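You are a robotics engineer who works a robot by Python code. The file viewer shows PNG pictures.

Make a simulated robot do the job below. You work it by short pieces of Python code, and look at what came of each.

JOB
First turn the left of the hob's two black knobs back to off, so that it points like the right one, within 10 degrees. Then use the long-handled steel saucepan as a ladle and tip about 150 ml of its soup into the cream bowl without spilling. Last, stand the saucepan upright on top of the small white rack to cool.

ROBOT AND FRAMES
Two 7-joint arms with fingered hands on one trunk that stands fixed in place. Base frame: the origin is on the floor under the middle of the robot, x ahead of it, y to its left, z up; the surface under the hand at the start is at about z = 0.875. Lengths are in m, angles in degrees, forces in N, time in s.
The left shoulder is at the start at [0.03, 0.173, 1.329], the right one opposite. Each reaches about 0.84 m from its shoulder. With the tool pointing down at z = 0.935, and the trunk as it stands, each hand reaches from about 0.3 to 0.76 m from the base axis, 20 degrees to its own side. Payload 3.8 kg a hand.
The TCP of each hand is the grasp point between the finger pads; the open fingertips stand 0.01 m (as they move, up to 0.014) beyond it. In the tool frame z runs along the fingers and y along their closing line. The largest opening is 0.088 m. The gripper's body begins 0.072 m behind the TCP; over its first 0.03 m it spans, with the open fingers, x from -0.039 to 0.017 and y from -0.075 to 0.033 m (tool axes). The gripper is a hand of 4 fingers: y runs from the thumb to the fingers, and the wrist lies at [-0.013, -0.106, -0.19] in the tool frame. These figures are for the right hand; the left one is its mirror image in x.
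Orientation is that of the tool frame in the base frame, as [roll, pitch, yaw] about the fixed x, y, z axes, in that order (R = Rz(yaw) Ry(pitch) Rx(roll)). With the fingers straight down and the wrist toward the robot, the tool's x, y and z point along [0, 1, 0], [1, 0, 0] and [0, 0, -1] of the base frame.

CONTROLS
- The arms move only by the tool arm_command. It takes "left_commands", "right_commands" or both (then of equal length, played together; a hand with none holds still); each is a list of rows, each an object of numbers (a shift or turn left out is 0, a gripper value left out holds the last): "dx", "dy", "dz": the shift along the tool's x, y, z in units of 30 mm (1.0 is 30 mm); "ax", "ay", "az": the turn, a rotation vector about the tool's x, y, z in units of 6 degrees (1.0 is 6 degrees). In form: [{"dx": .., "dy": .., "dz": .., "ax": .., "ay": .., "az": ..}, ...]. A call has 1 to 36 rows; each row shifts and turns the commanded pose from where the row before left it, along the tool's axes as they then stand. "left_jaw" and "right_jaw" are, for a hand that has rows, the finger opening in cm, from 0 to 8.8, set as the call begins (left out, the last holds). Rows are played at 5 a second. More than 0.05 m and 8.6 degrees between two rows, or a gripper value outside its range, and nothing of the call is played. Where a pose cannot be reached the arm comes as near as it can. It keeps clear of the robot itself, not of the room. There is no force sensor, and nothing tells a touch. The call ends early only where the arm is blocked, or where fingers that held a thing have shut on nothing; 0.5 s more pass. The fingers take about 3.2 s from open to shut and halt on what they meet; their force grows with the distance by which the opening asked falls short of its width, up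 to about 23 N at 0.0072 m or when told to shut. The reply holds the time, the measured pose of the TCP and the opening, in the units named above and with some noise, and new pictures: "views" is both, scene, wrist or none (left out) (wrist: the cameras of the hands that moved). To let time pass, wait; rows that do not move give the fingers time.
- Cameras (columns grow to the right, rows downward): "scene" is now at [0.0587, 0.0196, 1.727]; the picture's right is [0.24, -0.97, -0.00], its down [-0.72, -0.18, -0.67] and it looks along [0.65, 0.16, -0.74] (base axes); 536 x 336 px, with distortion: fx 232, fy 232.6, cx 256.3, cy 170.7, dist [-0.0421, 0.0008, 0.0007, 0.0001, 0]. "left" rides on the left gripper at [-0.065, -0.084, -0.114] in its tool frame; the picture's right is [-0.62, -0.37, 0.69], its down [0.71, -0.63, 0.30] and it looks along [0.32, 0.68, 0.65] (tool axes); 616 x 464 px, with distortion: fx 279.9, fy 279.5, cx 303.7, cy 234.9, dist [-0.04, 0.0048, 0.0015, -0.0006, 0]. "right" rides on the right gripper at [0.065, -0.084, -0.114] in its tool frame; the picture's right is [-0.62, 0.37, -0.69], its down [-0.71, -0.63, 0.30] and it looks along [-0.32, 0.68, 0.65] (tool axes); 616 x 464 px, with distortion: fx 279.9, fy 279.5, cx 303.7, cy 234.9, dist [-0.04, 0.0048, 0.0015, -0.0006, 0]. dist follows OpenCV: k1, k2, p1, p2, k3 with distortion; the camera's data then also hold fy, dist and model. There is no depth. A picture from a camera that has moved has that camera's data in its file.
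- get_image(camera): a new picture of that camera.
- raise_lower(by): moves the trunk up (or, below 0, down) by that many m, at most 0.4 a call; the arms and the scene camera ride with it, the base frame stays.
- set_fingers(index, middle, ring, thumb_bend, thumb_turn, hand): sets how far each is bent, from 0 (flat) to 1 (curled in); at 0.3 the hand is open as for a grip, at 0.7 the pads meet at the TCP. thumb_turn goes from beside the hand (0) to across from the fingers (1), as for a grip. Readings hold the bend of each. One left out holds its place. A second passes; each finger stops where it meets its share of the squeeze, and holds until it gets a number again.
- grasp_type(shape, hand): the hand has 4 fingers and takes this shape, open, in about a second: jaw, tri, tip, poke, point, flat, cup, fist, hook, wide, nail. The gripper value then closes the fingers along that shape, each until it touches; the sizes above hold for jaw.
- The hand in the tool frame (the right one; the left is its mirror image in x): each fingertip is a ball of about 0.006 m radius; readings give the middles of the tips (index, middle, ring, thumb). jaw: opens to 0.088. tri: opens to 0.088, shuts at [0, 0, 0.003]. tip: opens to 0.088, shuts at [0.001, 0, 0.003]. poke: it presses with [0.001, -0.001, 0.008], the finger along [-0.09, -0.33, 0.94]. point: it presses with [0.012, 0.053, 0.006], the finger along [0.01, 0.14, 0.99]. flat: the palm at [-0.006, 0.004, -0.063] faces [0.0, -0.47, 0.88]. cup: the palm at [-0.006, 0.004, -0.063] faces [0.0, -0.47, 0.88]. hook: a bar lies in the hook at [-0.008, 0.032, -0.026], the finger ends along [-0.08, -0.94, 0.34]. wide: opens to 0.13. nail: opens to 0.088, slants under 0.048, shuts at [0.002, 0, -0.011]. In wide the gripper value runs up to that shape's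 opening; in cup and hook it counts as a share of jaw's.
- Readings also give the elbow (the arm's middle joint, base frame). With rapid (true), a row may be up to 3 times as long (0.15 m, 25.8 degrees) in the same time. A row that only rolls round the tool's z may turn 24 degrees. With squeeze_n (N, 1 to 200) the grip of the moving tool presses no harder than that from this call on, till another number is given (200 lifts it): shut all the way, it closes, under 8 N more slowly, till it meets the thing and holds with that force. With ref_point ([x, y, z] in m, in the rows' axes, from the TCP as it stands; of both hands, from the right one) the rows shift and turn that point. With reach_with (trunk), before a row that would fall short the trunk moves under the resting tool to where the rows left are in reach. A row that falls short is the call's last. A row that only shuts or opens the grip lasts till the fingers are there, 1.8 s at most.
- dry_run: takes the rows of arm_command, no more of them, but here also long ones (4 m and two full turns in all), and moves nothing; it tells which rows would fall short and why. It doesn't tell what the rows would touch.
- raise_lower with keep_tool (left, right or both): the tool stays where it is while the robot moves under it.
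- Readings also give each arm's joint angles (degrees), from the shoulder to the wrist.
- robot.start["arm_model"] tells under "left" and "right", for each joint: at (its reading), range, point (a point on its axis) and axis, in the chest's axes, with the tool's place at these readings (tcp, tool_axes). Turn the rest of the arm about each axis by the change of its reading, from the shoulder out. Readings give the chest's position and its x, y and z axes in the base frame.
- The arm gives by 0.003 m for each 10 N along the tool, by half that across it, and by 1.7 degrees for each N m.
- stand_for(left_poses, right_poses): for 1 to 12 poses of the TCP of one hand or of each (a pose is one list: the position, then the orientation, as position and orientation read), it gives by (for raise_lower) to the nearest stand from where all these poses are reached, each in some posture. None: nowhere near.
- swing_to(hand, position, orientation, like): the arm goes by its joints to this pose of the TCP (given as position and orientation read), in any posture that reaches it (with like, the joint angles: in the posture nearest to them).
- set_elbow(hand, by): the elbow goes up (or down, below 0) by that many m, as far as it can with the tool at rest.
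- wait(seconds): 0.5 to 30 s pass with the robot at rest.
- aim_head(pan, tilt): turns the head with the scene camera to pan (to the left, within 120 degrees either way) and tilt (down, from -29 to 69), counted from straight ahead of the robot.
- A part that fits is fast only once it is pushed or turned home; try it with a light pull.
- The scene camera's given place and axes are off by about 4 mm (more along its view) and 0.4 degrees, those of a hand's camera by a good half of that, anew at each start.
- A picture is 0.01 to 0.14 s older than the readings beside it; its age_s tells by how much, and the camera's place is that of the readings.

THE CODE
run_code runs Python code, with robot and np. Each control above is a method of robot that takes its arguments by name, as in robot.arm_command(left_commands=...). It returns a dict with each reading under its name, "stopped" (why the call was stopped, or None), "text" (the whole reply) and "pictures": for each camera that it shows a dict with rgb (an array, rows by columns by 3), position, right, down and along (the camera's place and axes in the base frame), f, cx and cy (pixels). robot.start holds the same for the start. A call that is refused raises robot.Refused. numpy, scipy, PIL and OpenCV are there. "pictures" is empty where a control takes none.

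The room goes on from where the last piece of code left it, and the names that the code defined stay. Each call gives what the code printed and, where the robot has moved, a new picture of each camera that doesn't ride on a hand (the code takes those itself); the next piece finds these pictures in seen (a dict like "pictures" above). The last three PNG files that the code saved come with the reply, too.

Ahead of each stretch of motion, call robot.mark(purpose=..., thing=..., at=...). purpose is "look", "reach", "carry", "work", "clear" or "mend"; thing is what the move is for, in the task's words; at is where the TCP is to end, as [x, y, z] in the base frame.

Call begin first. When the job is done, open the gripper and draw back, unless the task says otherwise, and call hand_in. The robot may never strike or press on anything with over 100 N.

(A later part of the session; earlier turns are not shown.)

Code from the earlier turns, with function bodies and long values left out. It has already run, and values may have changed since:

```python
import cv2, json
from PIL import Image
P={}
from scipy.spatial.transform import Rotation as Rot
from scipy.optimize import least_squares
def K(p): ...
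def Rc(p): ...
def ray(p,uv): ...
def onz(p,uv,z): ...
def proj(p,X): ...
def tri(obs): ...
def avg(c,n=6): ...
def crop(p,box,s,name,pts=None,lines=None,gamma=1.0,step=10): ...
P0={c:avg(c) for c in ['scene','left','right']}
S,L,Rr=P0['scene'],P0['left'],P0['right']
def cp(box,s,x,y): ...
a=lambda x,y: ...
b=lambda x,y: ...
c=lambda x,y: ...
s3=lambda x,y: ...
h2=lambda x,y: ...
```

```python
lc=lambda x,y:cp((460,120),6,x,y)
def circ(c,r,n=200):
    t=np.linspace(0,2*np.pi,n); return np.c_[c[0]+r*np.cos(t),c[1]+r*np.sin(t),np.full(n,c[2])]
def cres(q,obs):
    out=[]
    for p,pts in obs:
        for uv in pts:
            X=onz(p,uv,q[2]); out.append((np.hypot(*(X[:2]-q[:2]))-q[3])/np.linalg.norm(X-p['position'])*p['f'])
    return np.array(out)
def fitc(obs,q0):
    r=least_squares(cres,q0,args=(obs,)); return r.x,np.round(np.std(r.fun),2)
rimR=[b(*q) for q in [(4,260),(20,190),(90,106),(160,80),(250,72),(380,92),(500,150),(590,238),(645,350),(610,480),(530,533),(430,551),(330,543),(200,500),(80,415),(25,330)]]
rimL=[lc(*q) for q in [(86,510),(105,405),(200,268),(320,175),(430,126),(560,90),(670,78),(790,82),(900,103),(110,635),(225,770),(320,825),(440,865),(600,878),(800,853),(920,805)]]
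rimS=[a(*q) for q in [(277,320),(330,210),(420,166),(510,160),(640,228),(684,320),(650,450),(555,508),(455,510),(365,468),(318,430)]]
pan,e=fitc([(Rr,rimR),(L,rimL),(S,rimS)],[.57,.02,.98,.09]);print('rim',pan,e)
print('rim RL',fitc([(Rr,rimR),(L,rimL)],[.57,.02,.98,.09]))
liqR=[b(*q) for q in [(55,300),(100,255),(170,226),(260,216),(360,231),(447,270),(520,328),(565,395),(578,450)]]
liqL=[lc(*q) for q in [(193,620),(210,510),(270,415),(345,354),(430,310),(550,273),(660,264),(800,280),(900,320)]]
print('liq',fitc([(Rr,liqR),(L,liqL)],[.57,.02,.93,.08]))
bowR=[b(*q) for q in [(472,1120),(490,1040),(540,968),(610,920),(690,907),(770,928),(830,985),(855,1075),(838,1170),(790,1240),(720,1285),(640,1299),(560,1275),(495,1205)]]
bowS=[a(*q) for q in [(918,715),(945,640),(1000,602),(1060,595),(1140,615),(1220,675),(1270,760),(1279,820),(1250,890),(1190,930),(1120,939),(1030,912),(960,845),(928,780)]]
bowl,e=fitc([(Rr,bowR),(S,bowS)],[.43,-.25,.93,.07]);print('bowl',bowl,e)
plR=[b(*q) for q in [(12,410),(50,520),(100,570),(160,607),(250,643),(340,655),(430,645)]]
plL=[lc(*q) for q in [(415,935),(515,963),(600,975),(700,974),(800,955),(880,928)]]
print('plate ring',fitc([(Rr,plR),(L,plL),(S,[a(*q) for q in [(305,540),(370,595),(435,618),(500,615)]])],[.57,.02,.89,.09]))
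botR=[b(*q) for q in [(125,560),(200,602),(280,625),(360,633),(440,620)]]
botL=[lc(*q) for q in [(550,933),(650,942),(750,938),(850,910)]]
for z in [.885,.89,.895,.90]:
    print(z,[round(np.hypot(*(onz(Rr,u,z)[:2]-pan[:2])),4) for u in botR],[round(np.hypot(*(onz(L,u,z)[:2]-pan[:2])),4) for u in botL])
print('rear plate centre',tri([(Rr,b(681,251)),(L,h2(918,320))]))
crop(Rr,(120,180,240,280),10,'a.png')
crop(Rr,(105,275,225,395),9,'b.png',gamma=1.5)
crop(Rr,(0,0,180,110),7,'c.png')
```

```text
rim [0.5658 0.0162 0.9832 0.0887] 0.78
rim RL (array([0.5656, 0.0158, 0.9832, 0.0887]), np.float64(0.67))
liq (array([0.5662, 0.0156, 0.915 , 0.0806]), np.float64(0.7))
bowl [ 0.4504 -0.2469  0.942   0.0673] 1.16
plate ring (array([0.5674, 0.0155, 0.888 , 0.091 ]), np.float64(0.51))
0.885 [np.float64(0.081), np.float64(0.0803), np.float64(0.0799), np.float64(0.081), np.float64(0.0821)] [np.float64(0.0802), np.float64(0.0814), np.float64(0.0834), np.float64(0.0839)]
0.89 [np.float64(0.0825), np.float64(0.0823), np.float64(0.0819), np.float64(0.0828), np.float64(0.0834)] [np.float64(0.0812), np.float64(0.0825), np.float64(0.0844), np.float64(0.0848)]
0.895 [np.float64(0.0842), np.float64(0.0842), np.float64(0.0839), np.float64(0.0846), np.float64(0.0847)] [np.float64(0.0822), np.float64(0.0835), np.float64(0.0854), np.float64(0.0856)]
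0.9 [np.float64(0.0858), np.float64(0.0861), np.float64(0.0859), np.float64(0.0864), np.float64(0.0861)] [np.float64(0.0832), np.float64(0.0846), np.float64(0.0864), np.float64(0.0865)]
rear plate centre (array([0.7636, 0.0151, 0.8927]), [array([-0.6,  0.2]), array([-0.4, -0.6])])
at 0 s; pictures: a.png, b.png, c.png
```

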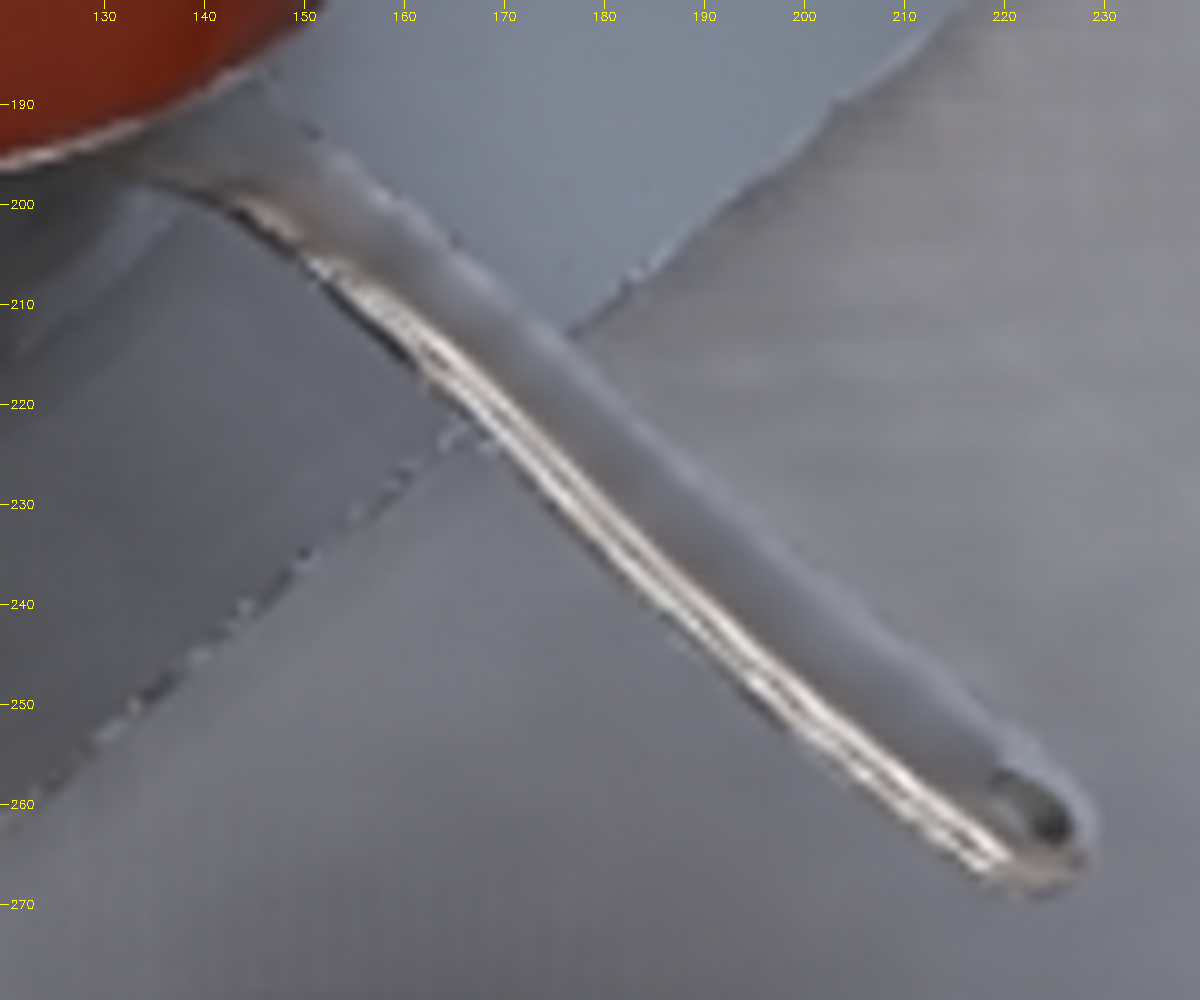

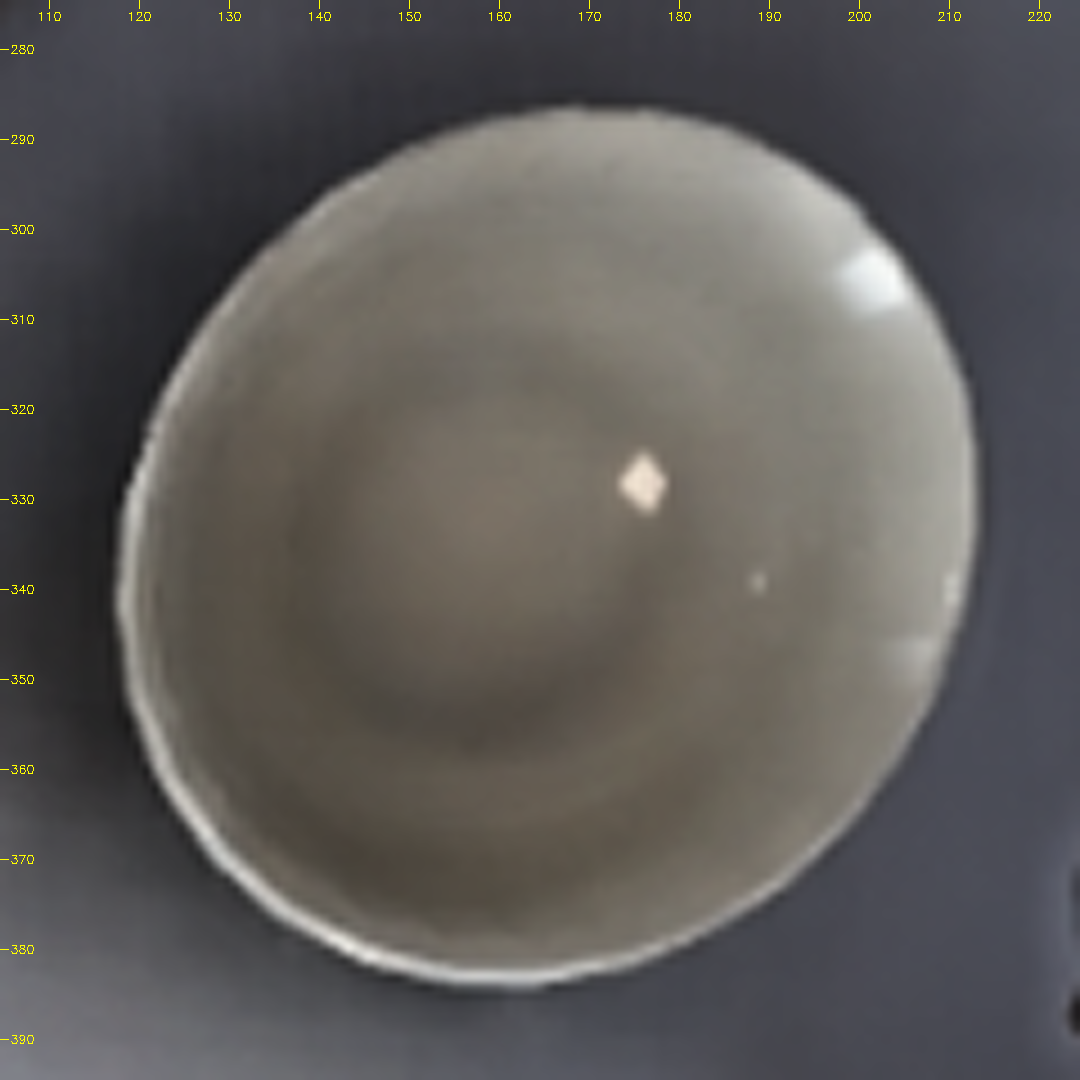

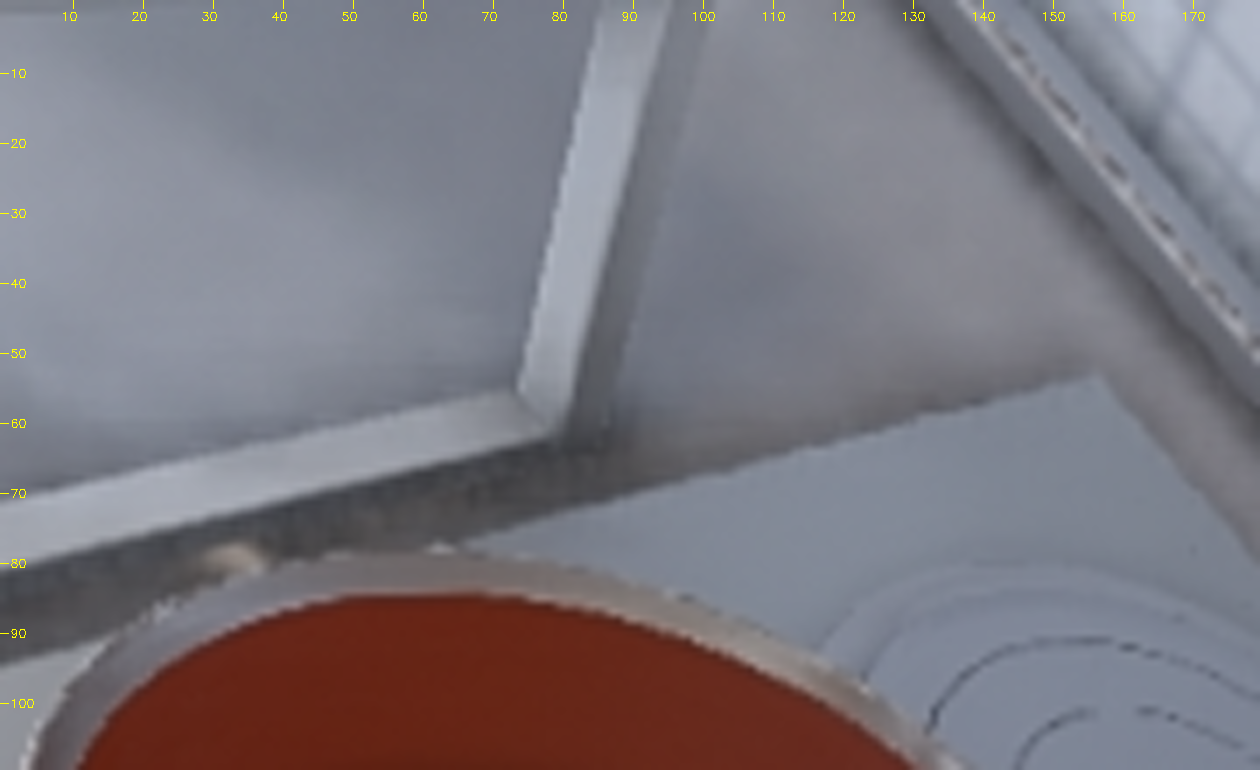

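```python
# knob geometry from right camera
kb=[c(*q) for q in [(249,660),(262,715),(310,760),(380,776),(440,765)]]
for z in [.886,.888,.892]:
    r=least_squares(lambda q:cres(np.r_[q[0],q[1],z,q[2]],[(Rr,kb)]),[.43,-.06,.018]);print(z,r.x)
for z in [.904,.908,.912]:
    A,B=onz(Rr,c(308,548),z),onz(Rr,c(503,692),z); print(z,A,B,(A+B)/2,np.degrees(np.arctan2(*(A-B)[[1,0]])), 'w',np.linalg.norm(onz(Rr,c(478,715),z)-onz(Rr,c(525,668),z)))
    A,B=onz(Rr,c(40,173),z),onz(Rr,c(0,189),z);print('  left',A,B,np.degrees(np.arctan2(*(A-B)[[1,0]])))
print(onz(S,a(442,728),.893),onz(S,a(606,763),.893))
for uv in [s3(510,183),s3(1470,290),s3(503,130),s3(1495,232)]:
    d=ray(S,uv);print([np.round(S['position']+d*(x-S['position'][0])/d[0],3) for x in (.45,.55,.65)])
print('cab corner R',tri([(S,s3(1392,378)),(Rr,h2(1040,222))]))
def RM(o): return Rot.from_euler('xyz',o,degrees=True).as_matrix()
def EU(R): return Rot.from_matrix(R).as_euler('xyz',degrees=True)
def rv(ax,deg): return Rot.from_rotvec(np.radians(deg)*np.array(ax,float)/np.linalg.norm(ax)).as_matrix()
CMD={h:(np.array(robot.start[h+'_position']),RM(robot.start[h+'_orientation'])) for h in ['left','right']}
def rows_from(p,R,poses):
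    rows=[]
    for q,Q in poses:
        d=R.T@(q-p)/.03; w=np.degrees(Rot.from_matrix(R.T@Q).as_rotvec())/6
        rows.append(dict(dx=float(d[0]),dy=float(d[1]),dz=float(d[2]),ax=float(w[0]),ay=float(w[1]),az=float(w[2]))); p,R=q,Q
    return rows
def ease(n): t=np.arange(1,n+1)/n; return .5-.5*np.cos(np.pi*t)
def slerp(R0,R1,s): return R0@Rot.from_rotvec(s*Rot.from_matrix(R0.T@R1).as_rotvec()).as_matrix()
def bez(P,s):
    P=[np.array(x,float) for x in P]
    while len(P)>1: P=[(1-s)*P[i]+s*P[i+1] for i in range(len(P)-1)]
    return P[0]
def path(start,p1,R1,n,via=()):
    p0,R0=start
    return [(bez([p0,*via,p1],s),slerp(R0,R1,s)) for s in ease(n)]
def show(r,hs=('left','right')):
    print('t',r['time'],'stopped',r['stopped'],'chest',r['chest position'])
    for h in hs: print(h,r[h+'_position'],r[h+'_orientation'],'w',r[h+'_grip_width'],'bend',r[h+'_bend'],'\n  q',r[h+'_joint angles'],'elbow',r[h+'_elbow'],'\n  err',np.array(r[h+'_position'])-CMD[h][0],np.degrees(Rot.from_matrix(RM(r[h+'_orientation'])@CMD[h][1].T).as_rotvec()).round(2))
def go(left=None,right=None,dry=False,**kw):
    global last
    args={}
    for h,ps in (('left',left),('right',right)):
        if ps is not None: args[h+'_commands']=rows_from(*CMD[h],ps)
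    if dry:
        r=robot.dry_run(**args); print(r['text']); return r
    r=robot.arm_command(**args,**kw); last=r
    for h,ps in (('left',left),('right',right)):
        if ps is not None: CMD[h]=ps[-1]
    show(r,[h for h,ps in (('left',left),('right',right)) if ps is not None])
    if r['stopped']: print(r['text'])
    return r
Rdown=RM([180,0,90])
Rk=rv([0,0,1],-12)@rv([0,1,0],-10)@rv([1,0,0],-10)@RM([180,0,0])
print(Rk)
pk=np.array([.428,.011,.903])
ps=path(CMD['left'],pk+[-.008,.008,.06],Rk,18,via=[[.42,.06,1.15]])
ps+= [(pk,Rk)]+[(pk,rv([0,0,1],t)@Rk) for t in np.linspace(8,102,13)]
go(left=ps,dry=True)
```

```text
0.886 [ 0.427  -0.0644  0.0145]
0.888 [ 0.4266 -0.0647  0.0144]
0.892 [ 0.4259 -0.0653  0.0143]
0.904 [ 0.4283 -0.0494  0.904 ] [ 0.4289 -0.0772  0.904 ] [ 0.4286 -0.0633  0.904 ] 91.27837338735655 w 0.007641277136069961
  left [0.4427 0.0048 0.904 ] [0.4385 0.0055 0.904 ] -8.739674191668078
0.908 [ 0.4275 -0.0501  0.908 ] [ 0.4281 -0.0777  0.908 ] [ 0.4278 -0.0639  0.908 ] 91.27837338735651 w 0.007576929539134627
  left [0.4418 0.0036 0.908 ] [0.4376 0.0043 0.908 ] -8.739674191668525
0.912 [ 0.4267 -0.0508  0.912 ] [ 0.4273 -0.0782  0.912 ] [ 0.427  -0.0645  0.912 ] 91.27837338735658 w 0.007512581942199292
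  left [0.4409 0.0024 0.912 ] [0.4368 0.0031 0.912 ] -8.739674191668485
[0.4281 0.0076 0.893 ] [ 0.4295 -0.06    0.893 ]
[array([0.45 , 0.287, 1.545]), array([0.55 , 0.356, 1.499]), array([0.65 , 0.424, 1.453])]
[array([ 0.45 , -0.254,  1.552]), array([ 0.55 , -0.323,  1.507]), array([ 0.65 , -0.393,  1.462])]
[array([0.45 , 0.283, 1.577]), array([0.55 , 0.35 , 1.539]), array([0.65 , 0.417, 1.501])]
[array([ 0.45 , -0.246,  1.582]), array([ 0.55 , -0.313,  1.545]), array([ 0.65 , -0.381,  1.508])]
cab corner R (array([ 0.5777, -0.2808,  1.4082]), [array([-27.9,  -0.3]), array([59.4, 43.6])])
[[ 0.9633 -0.2342  0.1312]
 [-0.2048 -0.957  -0.2054]
 [ 0.1736  0.171  -0.9698]]
every row is in reach
left fingertips at the last pose, as now bent (base frame): [[0.475, 0.005, 0.908], [0.477, 0.019, 0.909], [0.476, 0.032, 0.915], [0.378, 0.013, 0.893]]
at 0 s; pictures: scene
```

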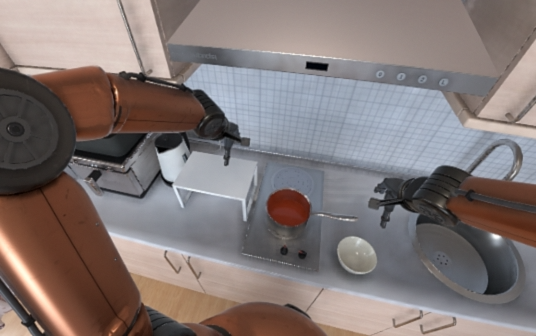

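```python
Rk=rv([0,0,1],-8)@rv([0,1,0],-10)@rv([1,0,0],-8)@RM([180,0,0])
pk=np.array([.425,.005,.904])
pre=pk-.05*Rk[:,2]
robot.mark(purpose='reach',thing='left black knob of the hob',at=pk.tolist())
r=go(left=path(CMD['left'],pre,Rk,19,via=[[.40,.04,1.16]]),left_jaw=3.0)
P1={c_:avg(c_) for c_ in ['scene','left','right']}
crop(P1['left'],(0,0,616,464),2,'a.png',step=50,pts=proj(P1['left'],[[.427,.005,.908],[.427,-.0645,.908]]))
crop(P1['right'],(0,100,200,330),5,'b.png',step=20)
print(r['left_fingertips'])
```

```text
t 4.3 stopped None chest [0.001, -0.001, 1.3303]
left [0.4179, 0.0127, 0.9519] [171.7, -10.0, -8.0] w 0.0308 bend [0.56, 0.57, 0.56, 0.55, 1.0] 
  q [-14.6, 72.6, -25.2, 103.6, -89.2, -49.5, -3.1] elbow [0.3401, 0.1343, 1.4132] 
  err [ 0.0004 -0.0004 -0.0009] [-0.29  0.04 -0.05]
[[-0.0054, 0.0209, 0.0028], [0.0091, 0.0206, 0.0027], [0.0231, 0.0218, -0.001], [-0.0001, -0.0223, 0.0025]]
at 4 s; pictures: scene, a.png, b.png
```

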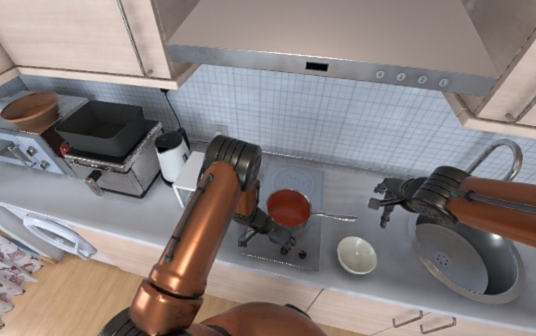

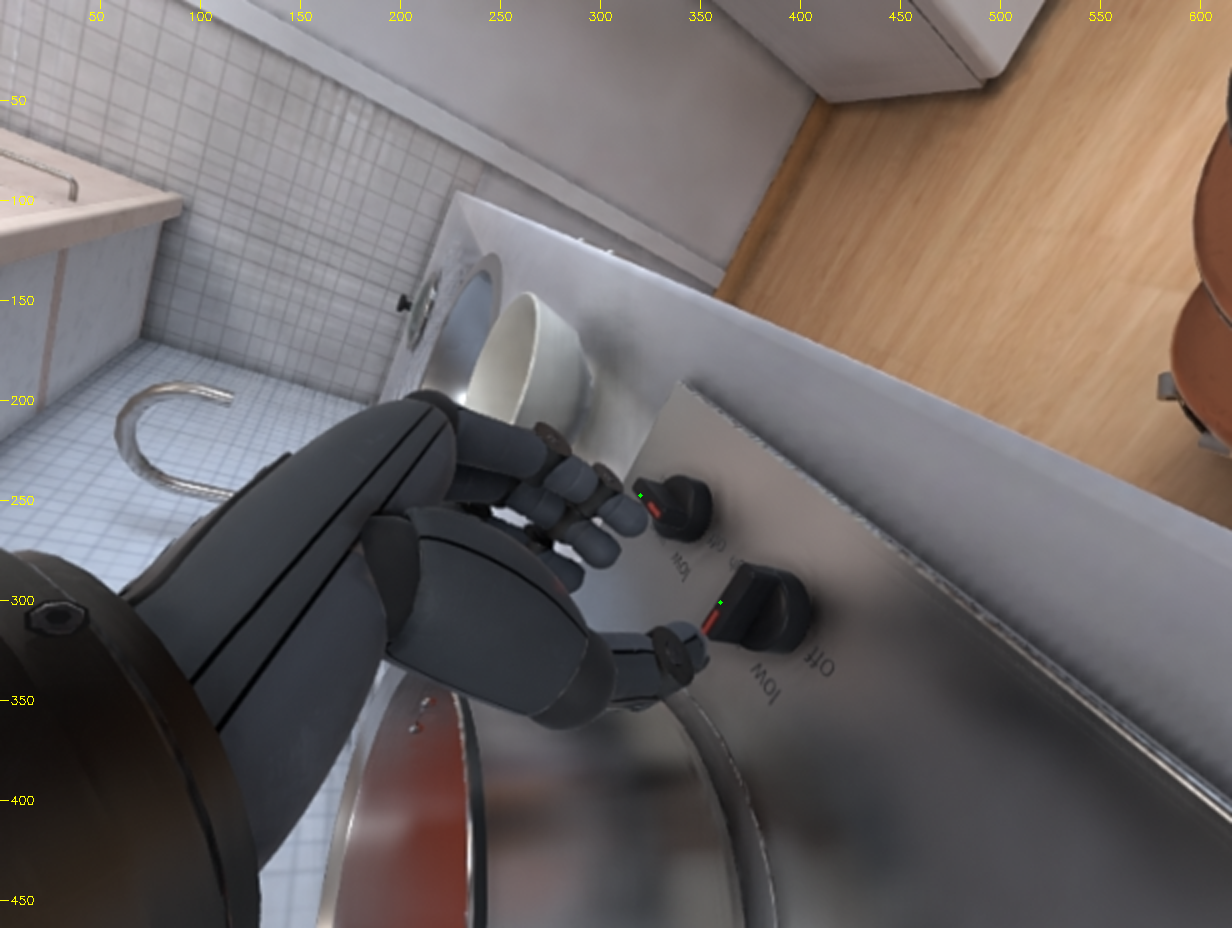

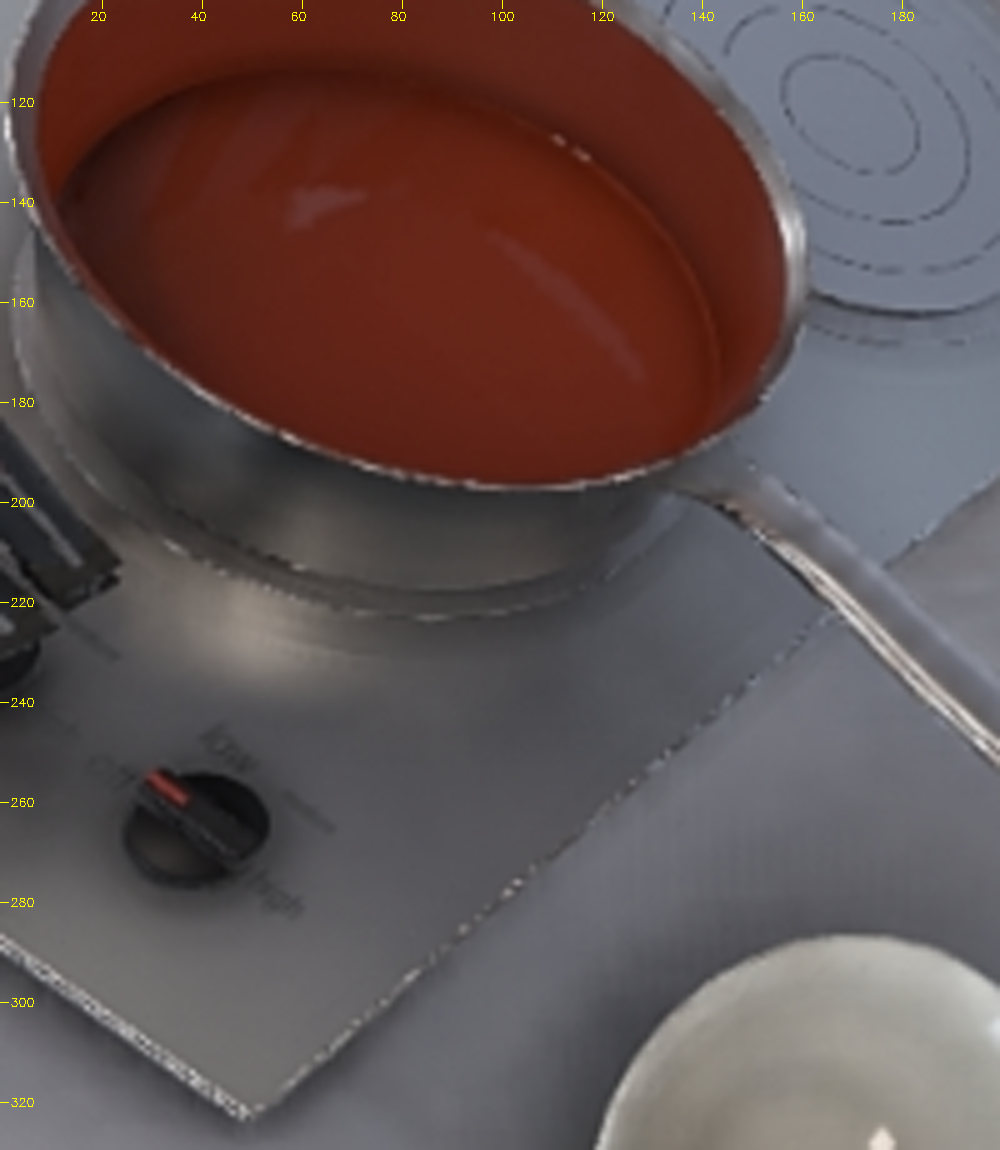

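```python
def tips(r,h): return np.array(r[h+'_position'])+np.array(r[h+'_fingertips'])@RM(r[h+'_orientation']).T
L1=P1['left']
crop(L1,(280,220,430,360),8,'a.png',gamma=.55,pts=proj(L1,tips(last,'left')))
crop(L1,(220,130,320,230),10,'b.png',lines=[proj(L1,circ(bowl,bowl[3]))])
crop(L1,(140,320,420,464),4,'c.png',step=20,lines=[proj(L1,circ(pan,pan[3])[70:180]),proj(L1,circ([*pan[:2],.893],.083)[70:180])])
```

```text
at 4 s; pictures: a.png, b.png, c.png
```

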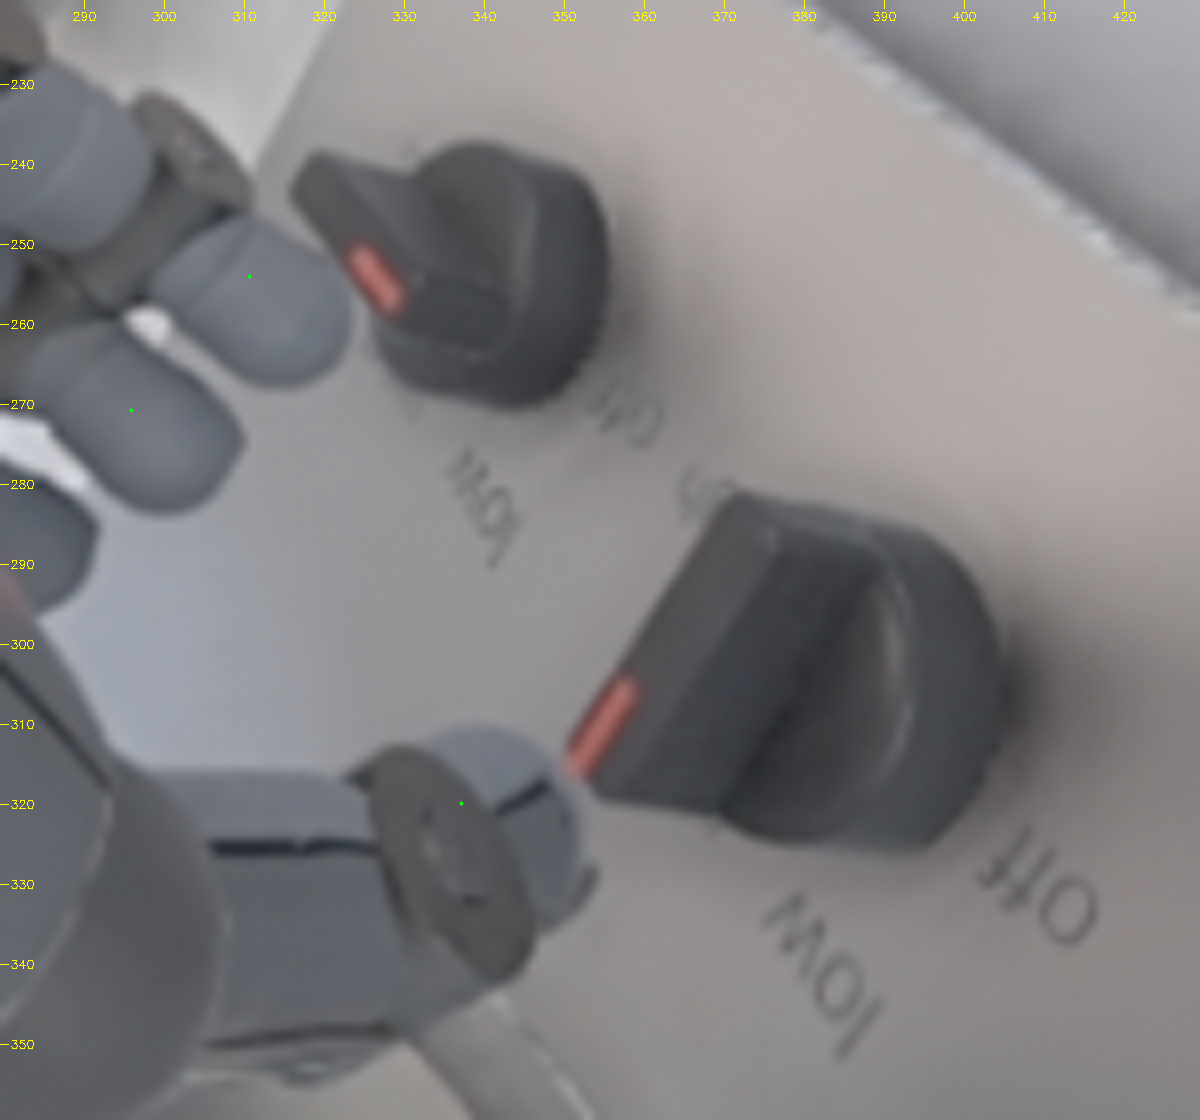

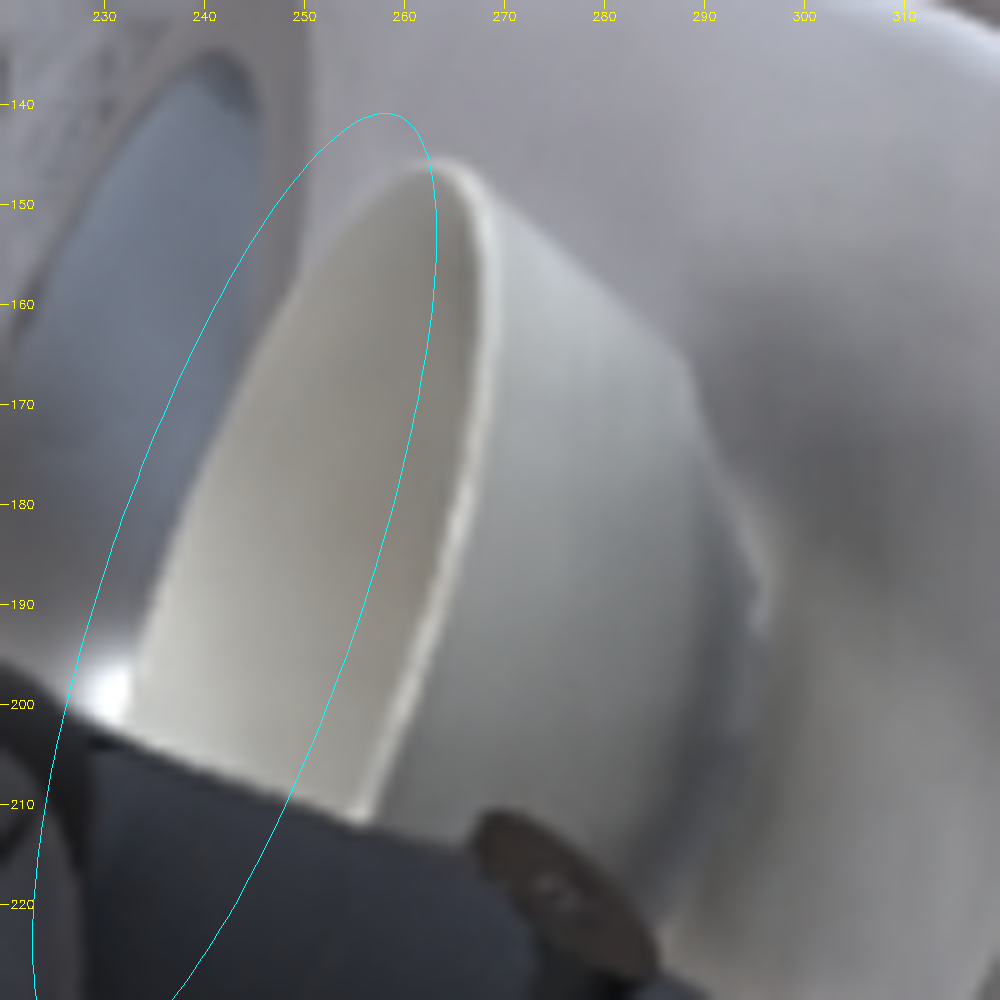

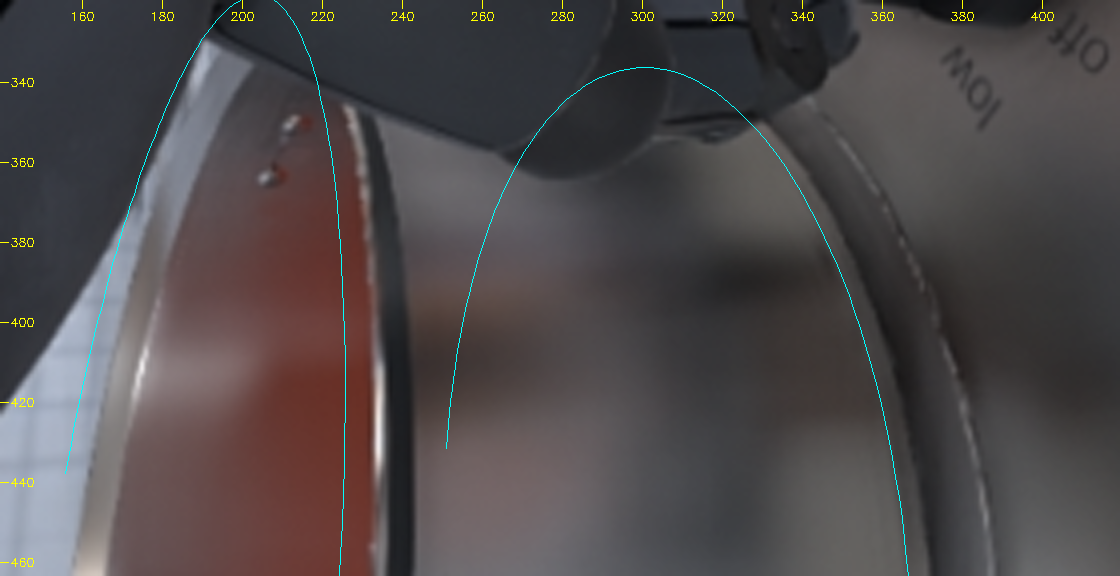

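```python
st=robot.start
crop(L,(240,190,320,280),10,'a.png',gamma=.55,pts=proj(L,tips(st,'left')))
crop(Rr,(290,190,370,280),10,'b.png',gamma=.55,pts=proj(Rr,tips(st,'right')))
crop(S,(360,165,420,235),12,'c.png',gamma=.6,pts=proj(S,np.r_[tips(st,'right'),[Rr['position']]]))
```

```text
at 4 s; pictures: a.png, b.png, c.png
```

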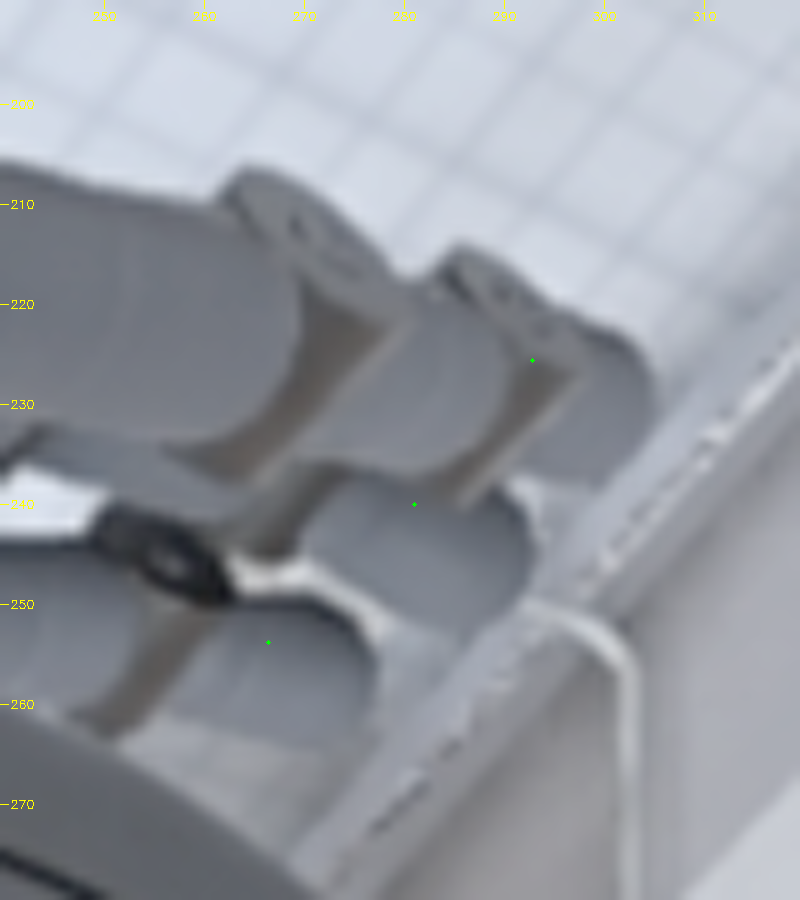

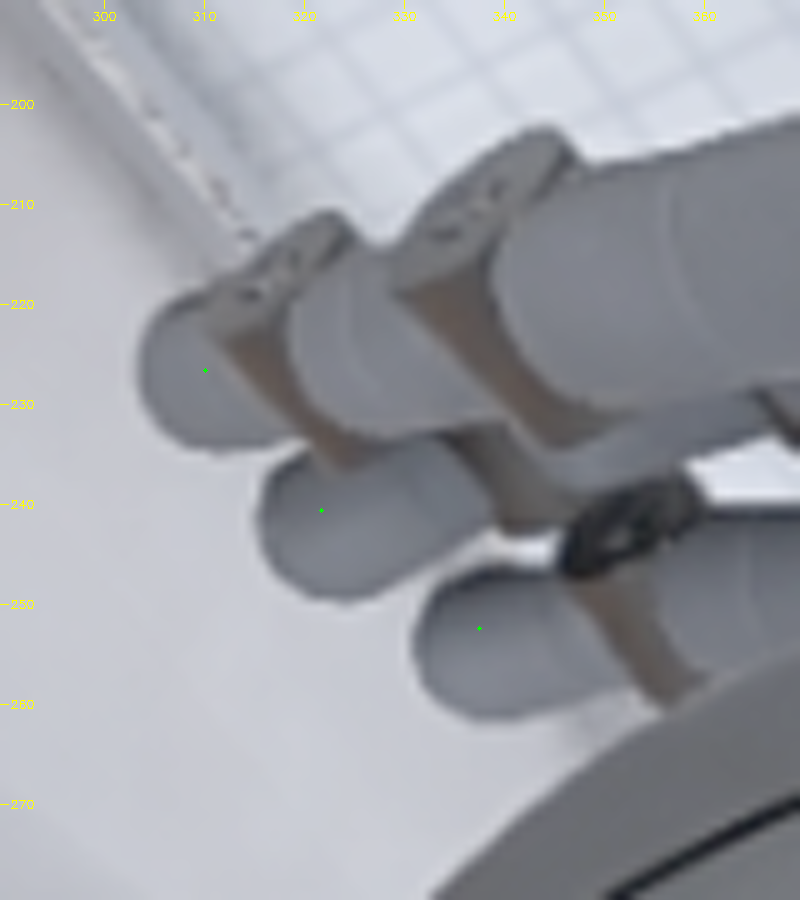

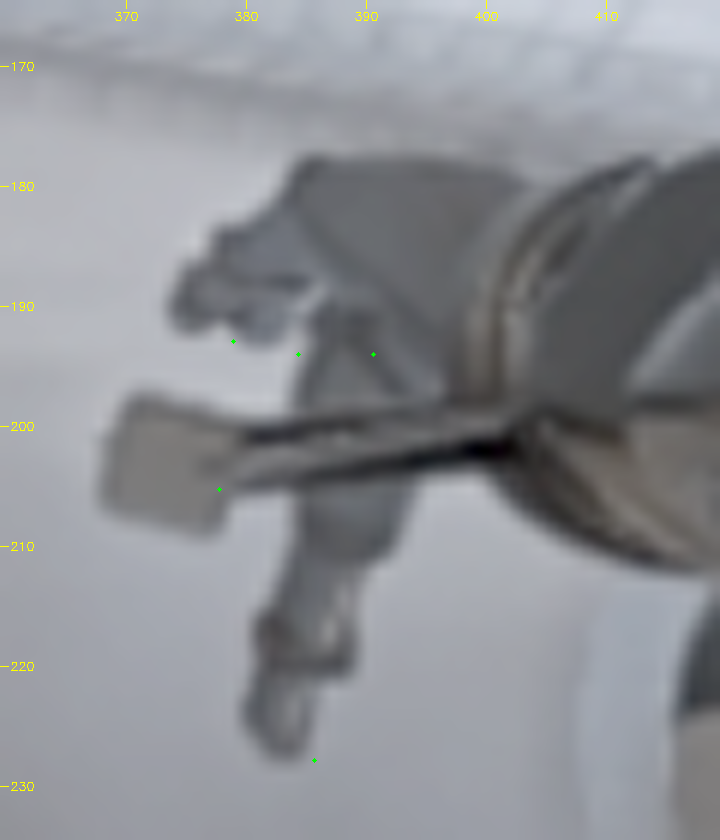

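```python
for d in (P0,P1):
    for k in d: d[k]['cam']=k
CAL={k:np.zeros(6) for k in ['scene','left','right']}
def cal(p,C=None):
    x=(C or CAL)[p['cam']]; R=Rc(p); q=dict(p)
    q['position']=p['position']+R.T@x[:3]; R2=Rot.from_rotvec(x[3:]).as_matrix()@R
    q['right'],q['down'],q['along']=R2; return q
k1=lambda x,y:cp((280,220),8,x,y); b1=lambda x,y:cp((220,130),10,x,y); c1=lambda x,y:cp((140,320),4,x,y)
la=lambda x,y:cp((280,180),5,x,y); sb=lambda x,y:cp((150,125),10,x,y); rc=lambda x,y:cp((0,0),7,x,y)
tl,tr,tl1=tips(st,'left'),tips(st,'right'),tips(last,'left')
KNOWN=[(L,tl[0],(296.5,229.6)),(L,tl[1],(284.6,244.6)),(L,tl[2],(268.8,257.3)),
 (Rr,tr[0],(311.6,226.3)),(Rr,tr[1],(323.6,241.3)),(Rr,tr[2],(338.8,253.8)),
 (L1,tl1[0],k1(280,315)),(L1,tl1[1],k1(167,441)),(L1,tl1[3],k1(488,826)),
 (S,tr[0],(375.6,189.9)),(S,tr[1],(381.2,191)),(S,tr[3],(382.8,225.2)),(S,tl[3],sb(760,390))]
PTS={'hobFR':[(S,a(750,912)),(Rr,b(198,1053)),(L1,h2(682,381))],
'hobFL':[(S,a(57,750)),(L,h2(1197,796))],
'hobBR':[(S,s3(973,512)),(Rr,b(978,388)),(L,h2(946,168))],
'hobBL':[(S,s3(803,487)),(Rr,rc(1097,372)),(L,h2(757,375))],
'hend':[(S,a(1108,440)),(Rr,b(910,826))],
'Rred':[(S,a(590,738)),(Rr,c(338,575)),(L1,k1(377,278))],
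'Lredtip':[(S,a(450,680)),(Rr,c(38,174)),(L1,k1(575,775))],
'Rtail':[(Rr,c(503,692)),(L1,k1(306,168))],
'rackFR':[(S,sb(950,742)),(L,la(934,604))],'rackFL':[(S,sb(222,597)),(L,la(160,1220))],'rackBR':[(S,sb(1077,369)),(L,la(482,138))],
'rackFRf':[(S,sb(966,964)),(L,la(1085,679))],
'plate':[(Rr,b(681,251)),(L,h2(918,320))]}
rimL1=[c1(*q) for q in [(200,48),(148,195),(118,300),(95,430),(78,560),(347,110),(366,200),(376,300),(379,420),(374,560)]]
bowL1=[b1(*q) for q in [(135,660),(165,570),(205,468),(255,362),(310,268),(370,195),(440,157),(484,195),(499,290),(490,410),(465,540),(425,680),(375,805)]]
plL1=[c1(*q) for q in [(815,108),(870,180),(915,260),(950,355),(975,460),(992,560)]]
CIR={'rim':([(Rr,rimR),(L,rimL),(S,rimS),(L1,rimL1)],pan),'bowl':([(Rr,bowR),(S,bowS),(L1,bowL1)],bowl),
 'ring':([(Rr,plR),(L,plL),(L1,plL1)],np.array([.567,.0155,.888,.091])),'liq':([(Rr,liqR),(L,liqL)],np.array([.566,.0156,.915,.0806]))}
def bundle():
    names=list(PTS);cn=list(CIR)
    x0=np.r_[np.zeros(18),np.concatenate([tri(PTS[n])[0] for n in names]),np.concatenate([CIR[n][1] for n in cn])]
    def un(x): return {k:x[6*i:6*i+6] for i,k in enumerate(['scene','left','right'])}
    def res(x):
        C=un(x);o=[]
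        o+=list(C['scene']/[.004,.004,.007,.007,.007,.007])
        for k in('left','right'): o+=list(C[k]/[.0025,.0025,.004,.004,.004,.004])
        for p,X,uv in KNOWN: o+=list((proj(cal(p,C),X)[0]-uv)/1.0)
        for i,n in enumerate(names):
            for p,uv in PTS[n]: o+=list((proj(cal(p,C),x[18+3*i:21+3*i])[0]-uv)/.6)
        j=18+3*len(names)
        for i,n in enumerate(cn): o+=list(cres(x[j+4*i:j+4*i+4],[(cal(p,C),u) for p,u in CIR[n][0]])/.8)
        return np.array(o)
    r=least_squares(res,x0,x_scale=.003,loss='soft_l1');x=r.x
    CAL.update(un(x));print(CAL,np.std(r.fun))
    G={n:x[18+3*i:21+3*i] for i,n in enumerate(names)};j=18+3*len(names)
    G.update({n:x[j+4*i:j+4*i+4] for i,n in enumerate(cn)})
    for n in G: print(n,G[n])
    return G
G=bundle()
Lc=cal(L1);z=G['Rred'][2]
A,B=onz(Lc,k1(572,782),z),onz(Lc,k1(757,508),z);print(A,B,(A+B)/2,np.degrees(np.arctan2(*(A-B)[[1,0]])))
kd=[k1(*q) for q in [(860,553),(893,600),(908,660),(903,730),(880,780),(830,825),(770,840)]]
kbot=[k1(*q) for q in [(940,545),(982,600),(1003,680),(985,770),(935,842)]]
for nm,pts in (('disc top',kd),('disc bottom',kbot)):
    r=least_squares(lambda q:cres(np.r_[((A+B)/2)[:2],q],[(Lc,pts)]),[.895,.014]);print(nm,r.x,np.std(r.fun))
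```

```text
{'scene': array([ 0.001 ,  0.001 , -0.0064,  0.0005, -0.0063, -0.011 ]), 'left': array([-0.0028, -0.0036, -0.0036,  0.0041, -0.0035, -0.0065]), 'right': array([-0.0005, -0.0002,  0.0008, -0.0003,  0.0032,  0.0061])} 0.8659853422665807
hobFR [ 0.3817 -0.1277  0.878 ]
hobFL [0.3794 0.1561 0.8899]
hobBR [ 0.8699 -0.1281  0.8867]
hobBL [0.868  0.1551 0.8899]
hend [ 0.5587 -0.2384  0.9946]
Rred [ 0.4254 -0.0552  0.908 ]
Lredtip [0.4399 0.0036 0.9079]
Rtail [ 0.4255 -0.0787  0.9066]
rackFR [0.5184 0.1733 1.0391]
rackFL [0.5166 0.462  1.0418]
rackBR [0.7212 0.1747 1.0289]
rackFRf [0.5166 0.1735 0.884 ]
plate [0.7588 0.0148 0.8949]
rim [0.5631 0.0144 0.9839 0.0888]
bowl [ 0.4511 -0.2497  0.9343  0.0682]
ring [0.5647 0.0155 0.8855 0.0901]
liq [0.5633 0.0144 0.9136 0.0818]
[0.4407 0.0038 0.908 ] [0.4104 0.0044 0.908 ] [0.4256 0.0041 0.908 ] -1.2036905706925842
disc top [0.8938 0.0139] 0.6173220138188653
disc bottom [0.8831 0.0149] 0.3082256134304531
at 4 s; pictures: none, as the robot has not moved
```

```python
Rk=rv([0,0,1],-1)@rv([0,1,0],-8)@rv([1,0,0],-7)@RM([180,0,0])
kc=np.array([.4256,.0042,.9025])
pk=kc-Rk@np.array([.002,0,.003])
robot.mark(purpose='reach',thing='left black knob of the hob',at=pk.tolist())
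r=go(left=path(CMD['left'],pk,Rk,6))
r=go(left=[CMD['left']],left_jaw=0,squeeze_n=14)
print(r['left_fingertips'],tips(r,'left'))
def shot(*cs,n=4):
    d={}
    for k in cs: d[k]=avg(k,n); d[k]['cam']=k
    return d
P2=shot('left','right')
crop(P2['left'],(220,170,460,380),5,'a.png',gamma=.6,step=20)
crop(P2['right'],(0,140,140,300),6,'b.png',gamma=.6,step=20)
```

```text
t 5.9 stopped None chest [0.0005, 0.001, 1.3296]
left [0.4219, 0.0051, 0.9039] [173.1, -8.2, -1.1] w 0.0308 bend [0.56, 0.57, 0.56, 0.55, 1.0] 
  q [-13.0, 79.8, -23.3, 98.8, -80.3, -46.5, -3.5] elbow [0.3471, 0.1266, 1.3712] 
  err [-0.0013  0.0005 -0.0013] [ 0.1  -0.2  -0.09]
t 7.6 stopped None chest [0.0003, 0.0007, 1.3296]
left [0.4211, 0.0039, 0.9044] [173.1, -8.1, -1.1] w 0.0087 bend [0.68, 0.67, 0.7, 0.65, 1.0] 
  q [-13.1, 79.7, -23.3, 98.9, -80.3, -46.4, -3.5] elbow [0.3464, 0.1253, 1.3706] 
  err [-0.0021 -0.0007 -0.0008] [ 0.1  -0.1  -0.09]
[[-0.0051, 0.0078, 0.0026], [0.0094, 0.0095, 0.0028], [0.0231, 0.0039, 0.001], [0.0001, -0.0071, 0.0005]] [[ 0.4161 -0.0041  0.9021]
 [ 0.4304 -0.006   0.9041]
 [ 0.444  -0.0005  0.9071]
 [ 0.4215  0.0109  0.9031]]
at 8 s; pictures: scene, a.png, b.png
```

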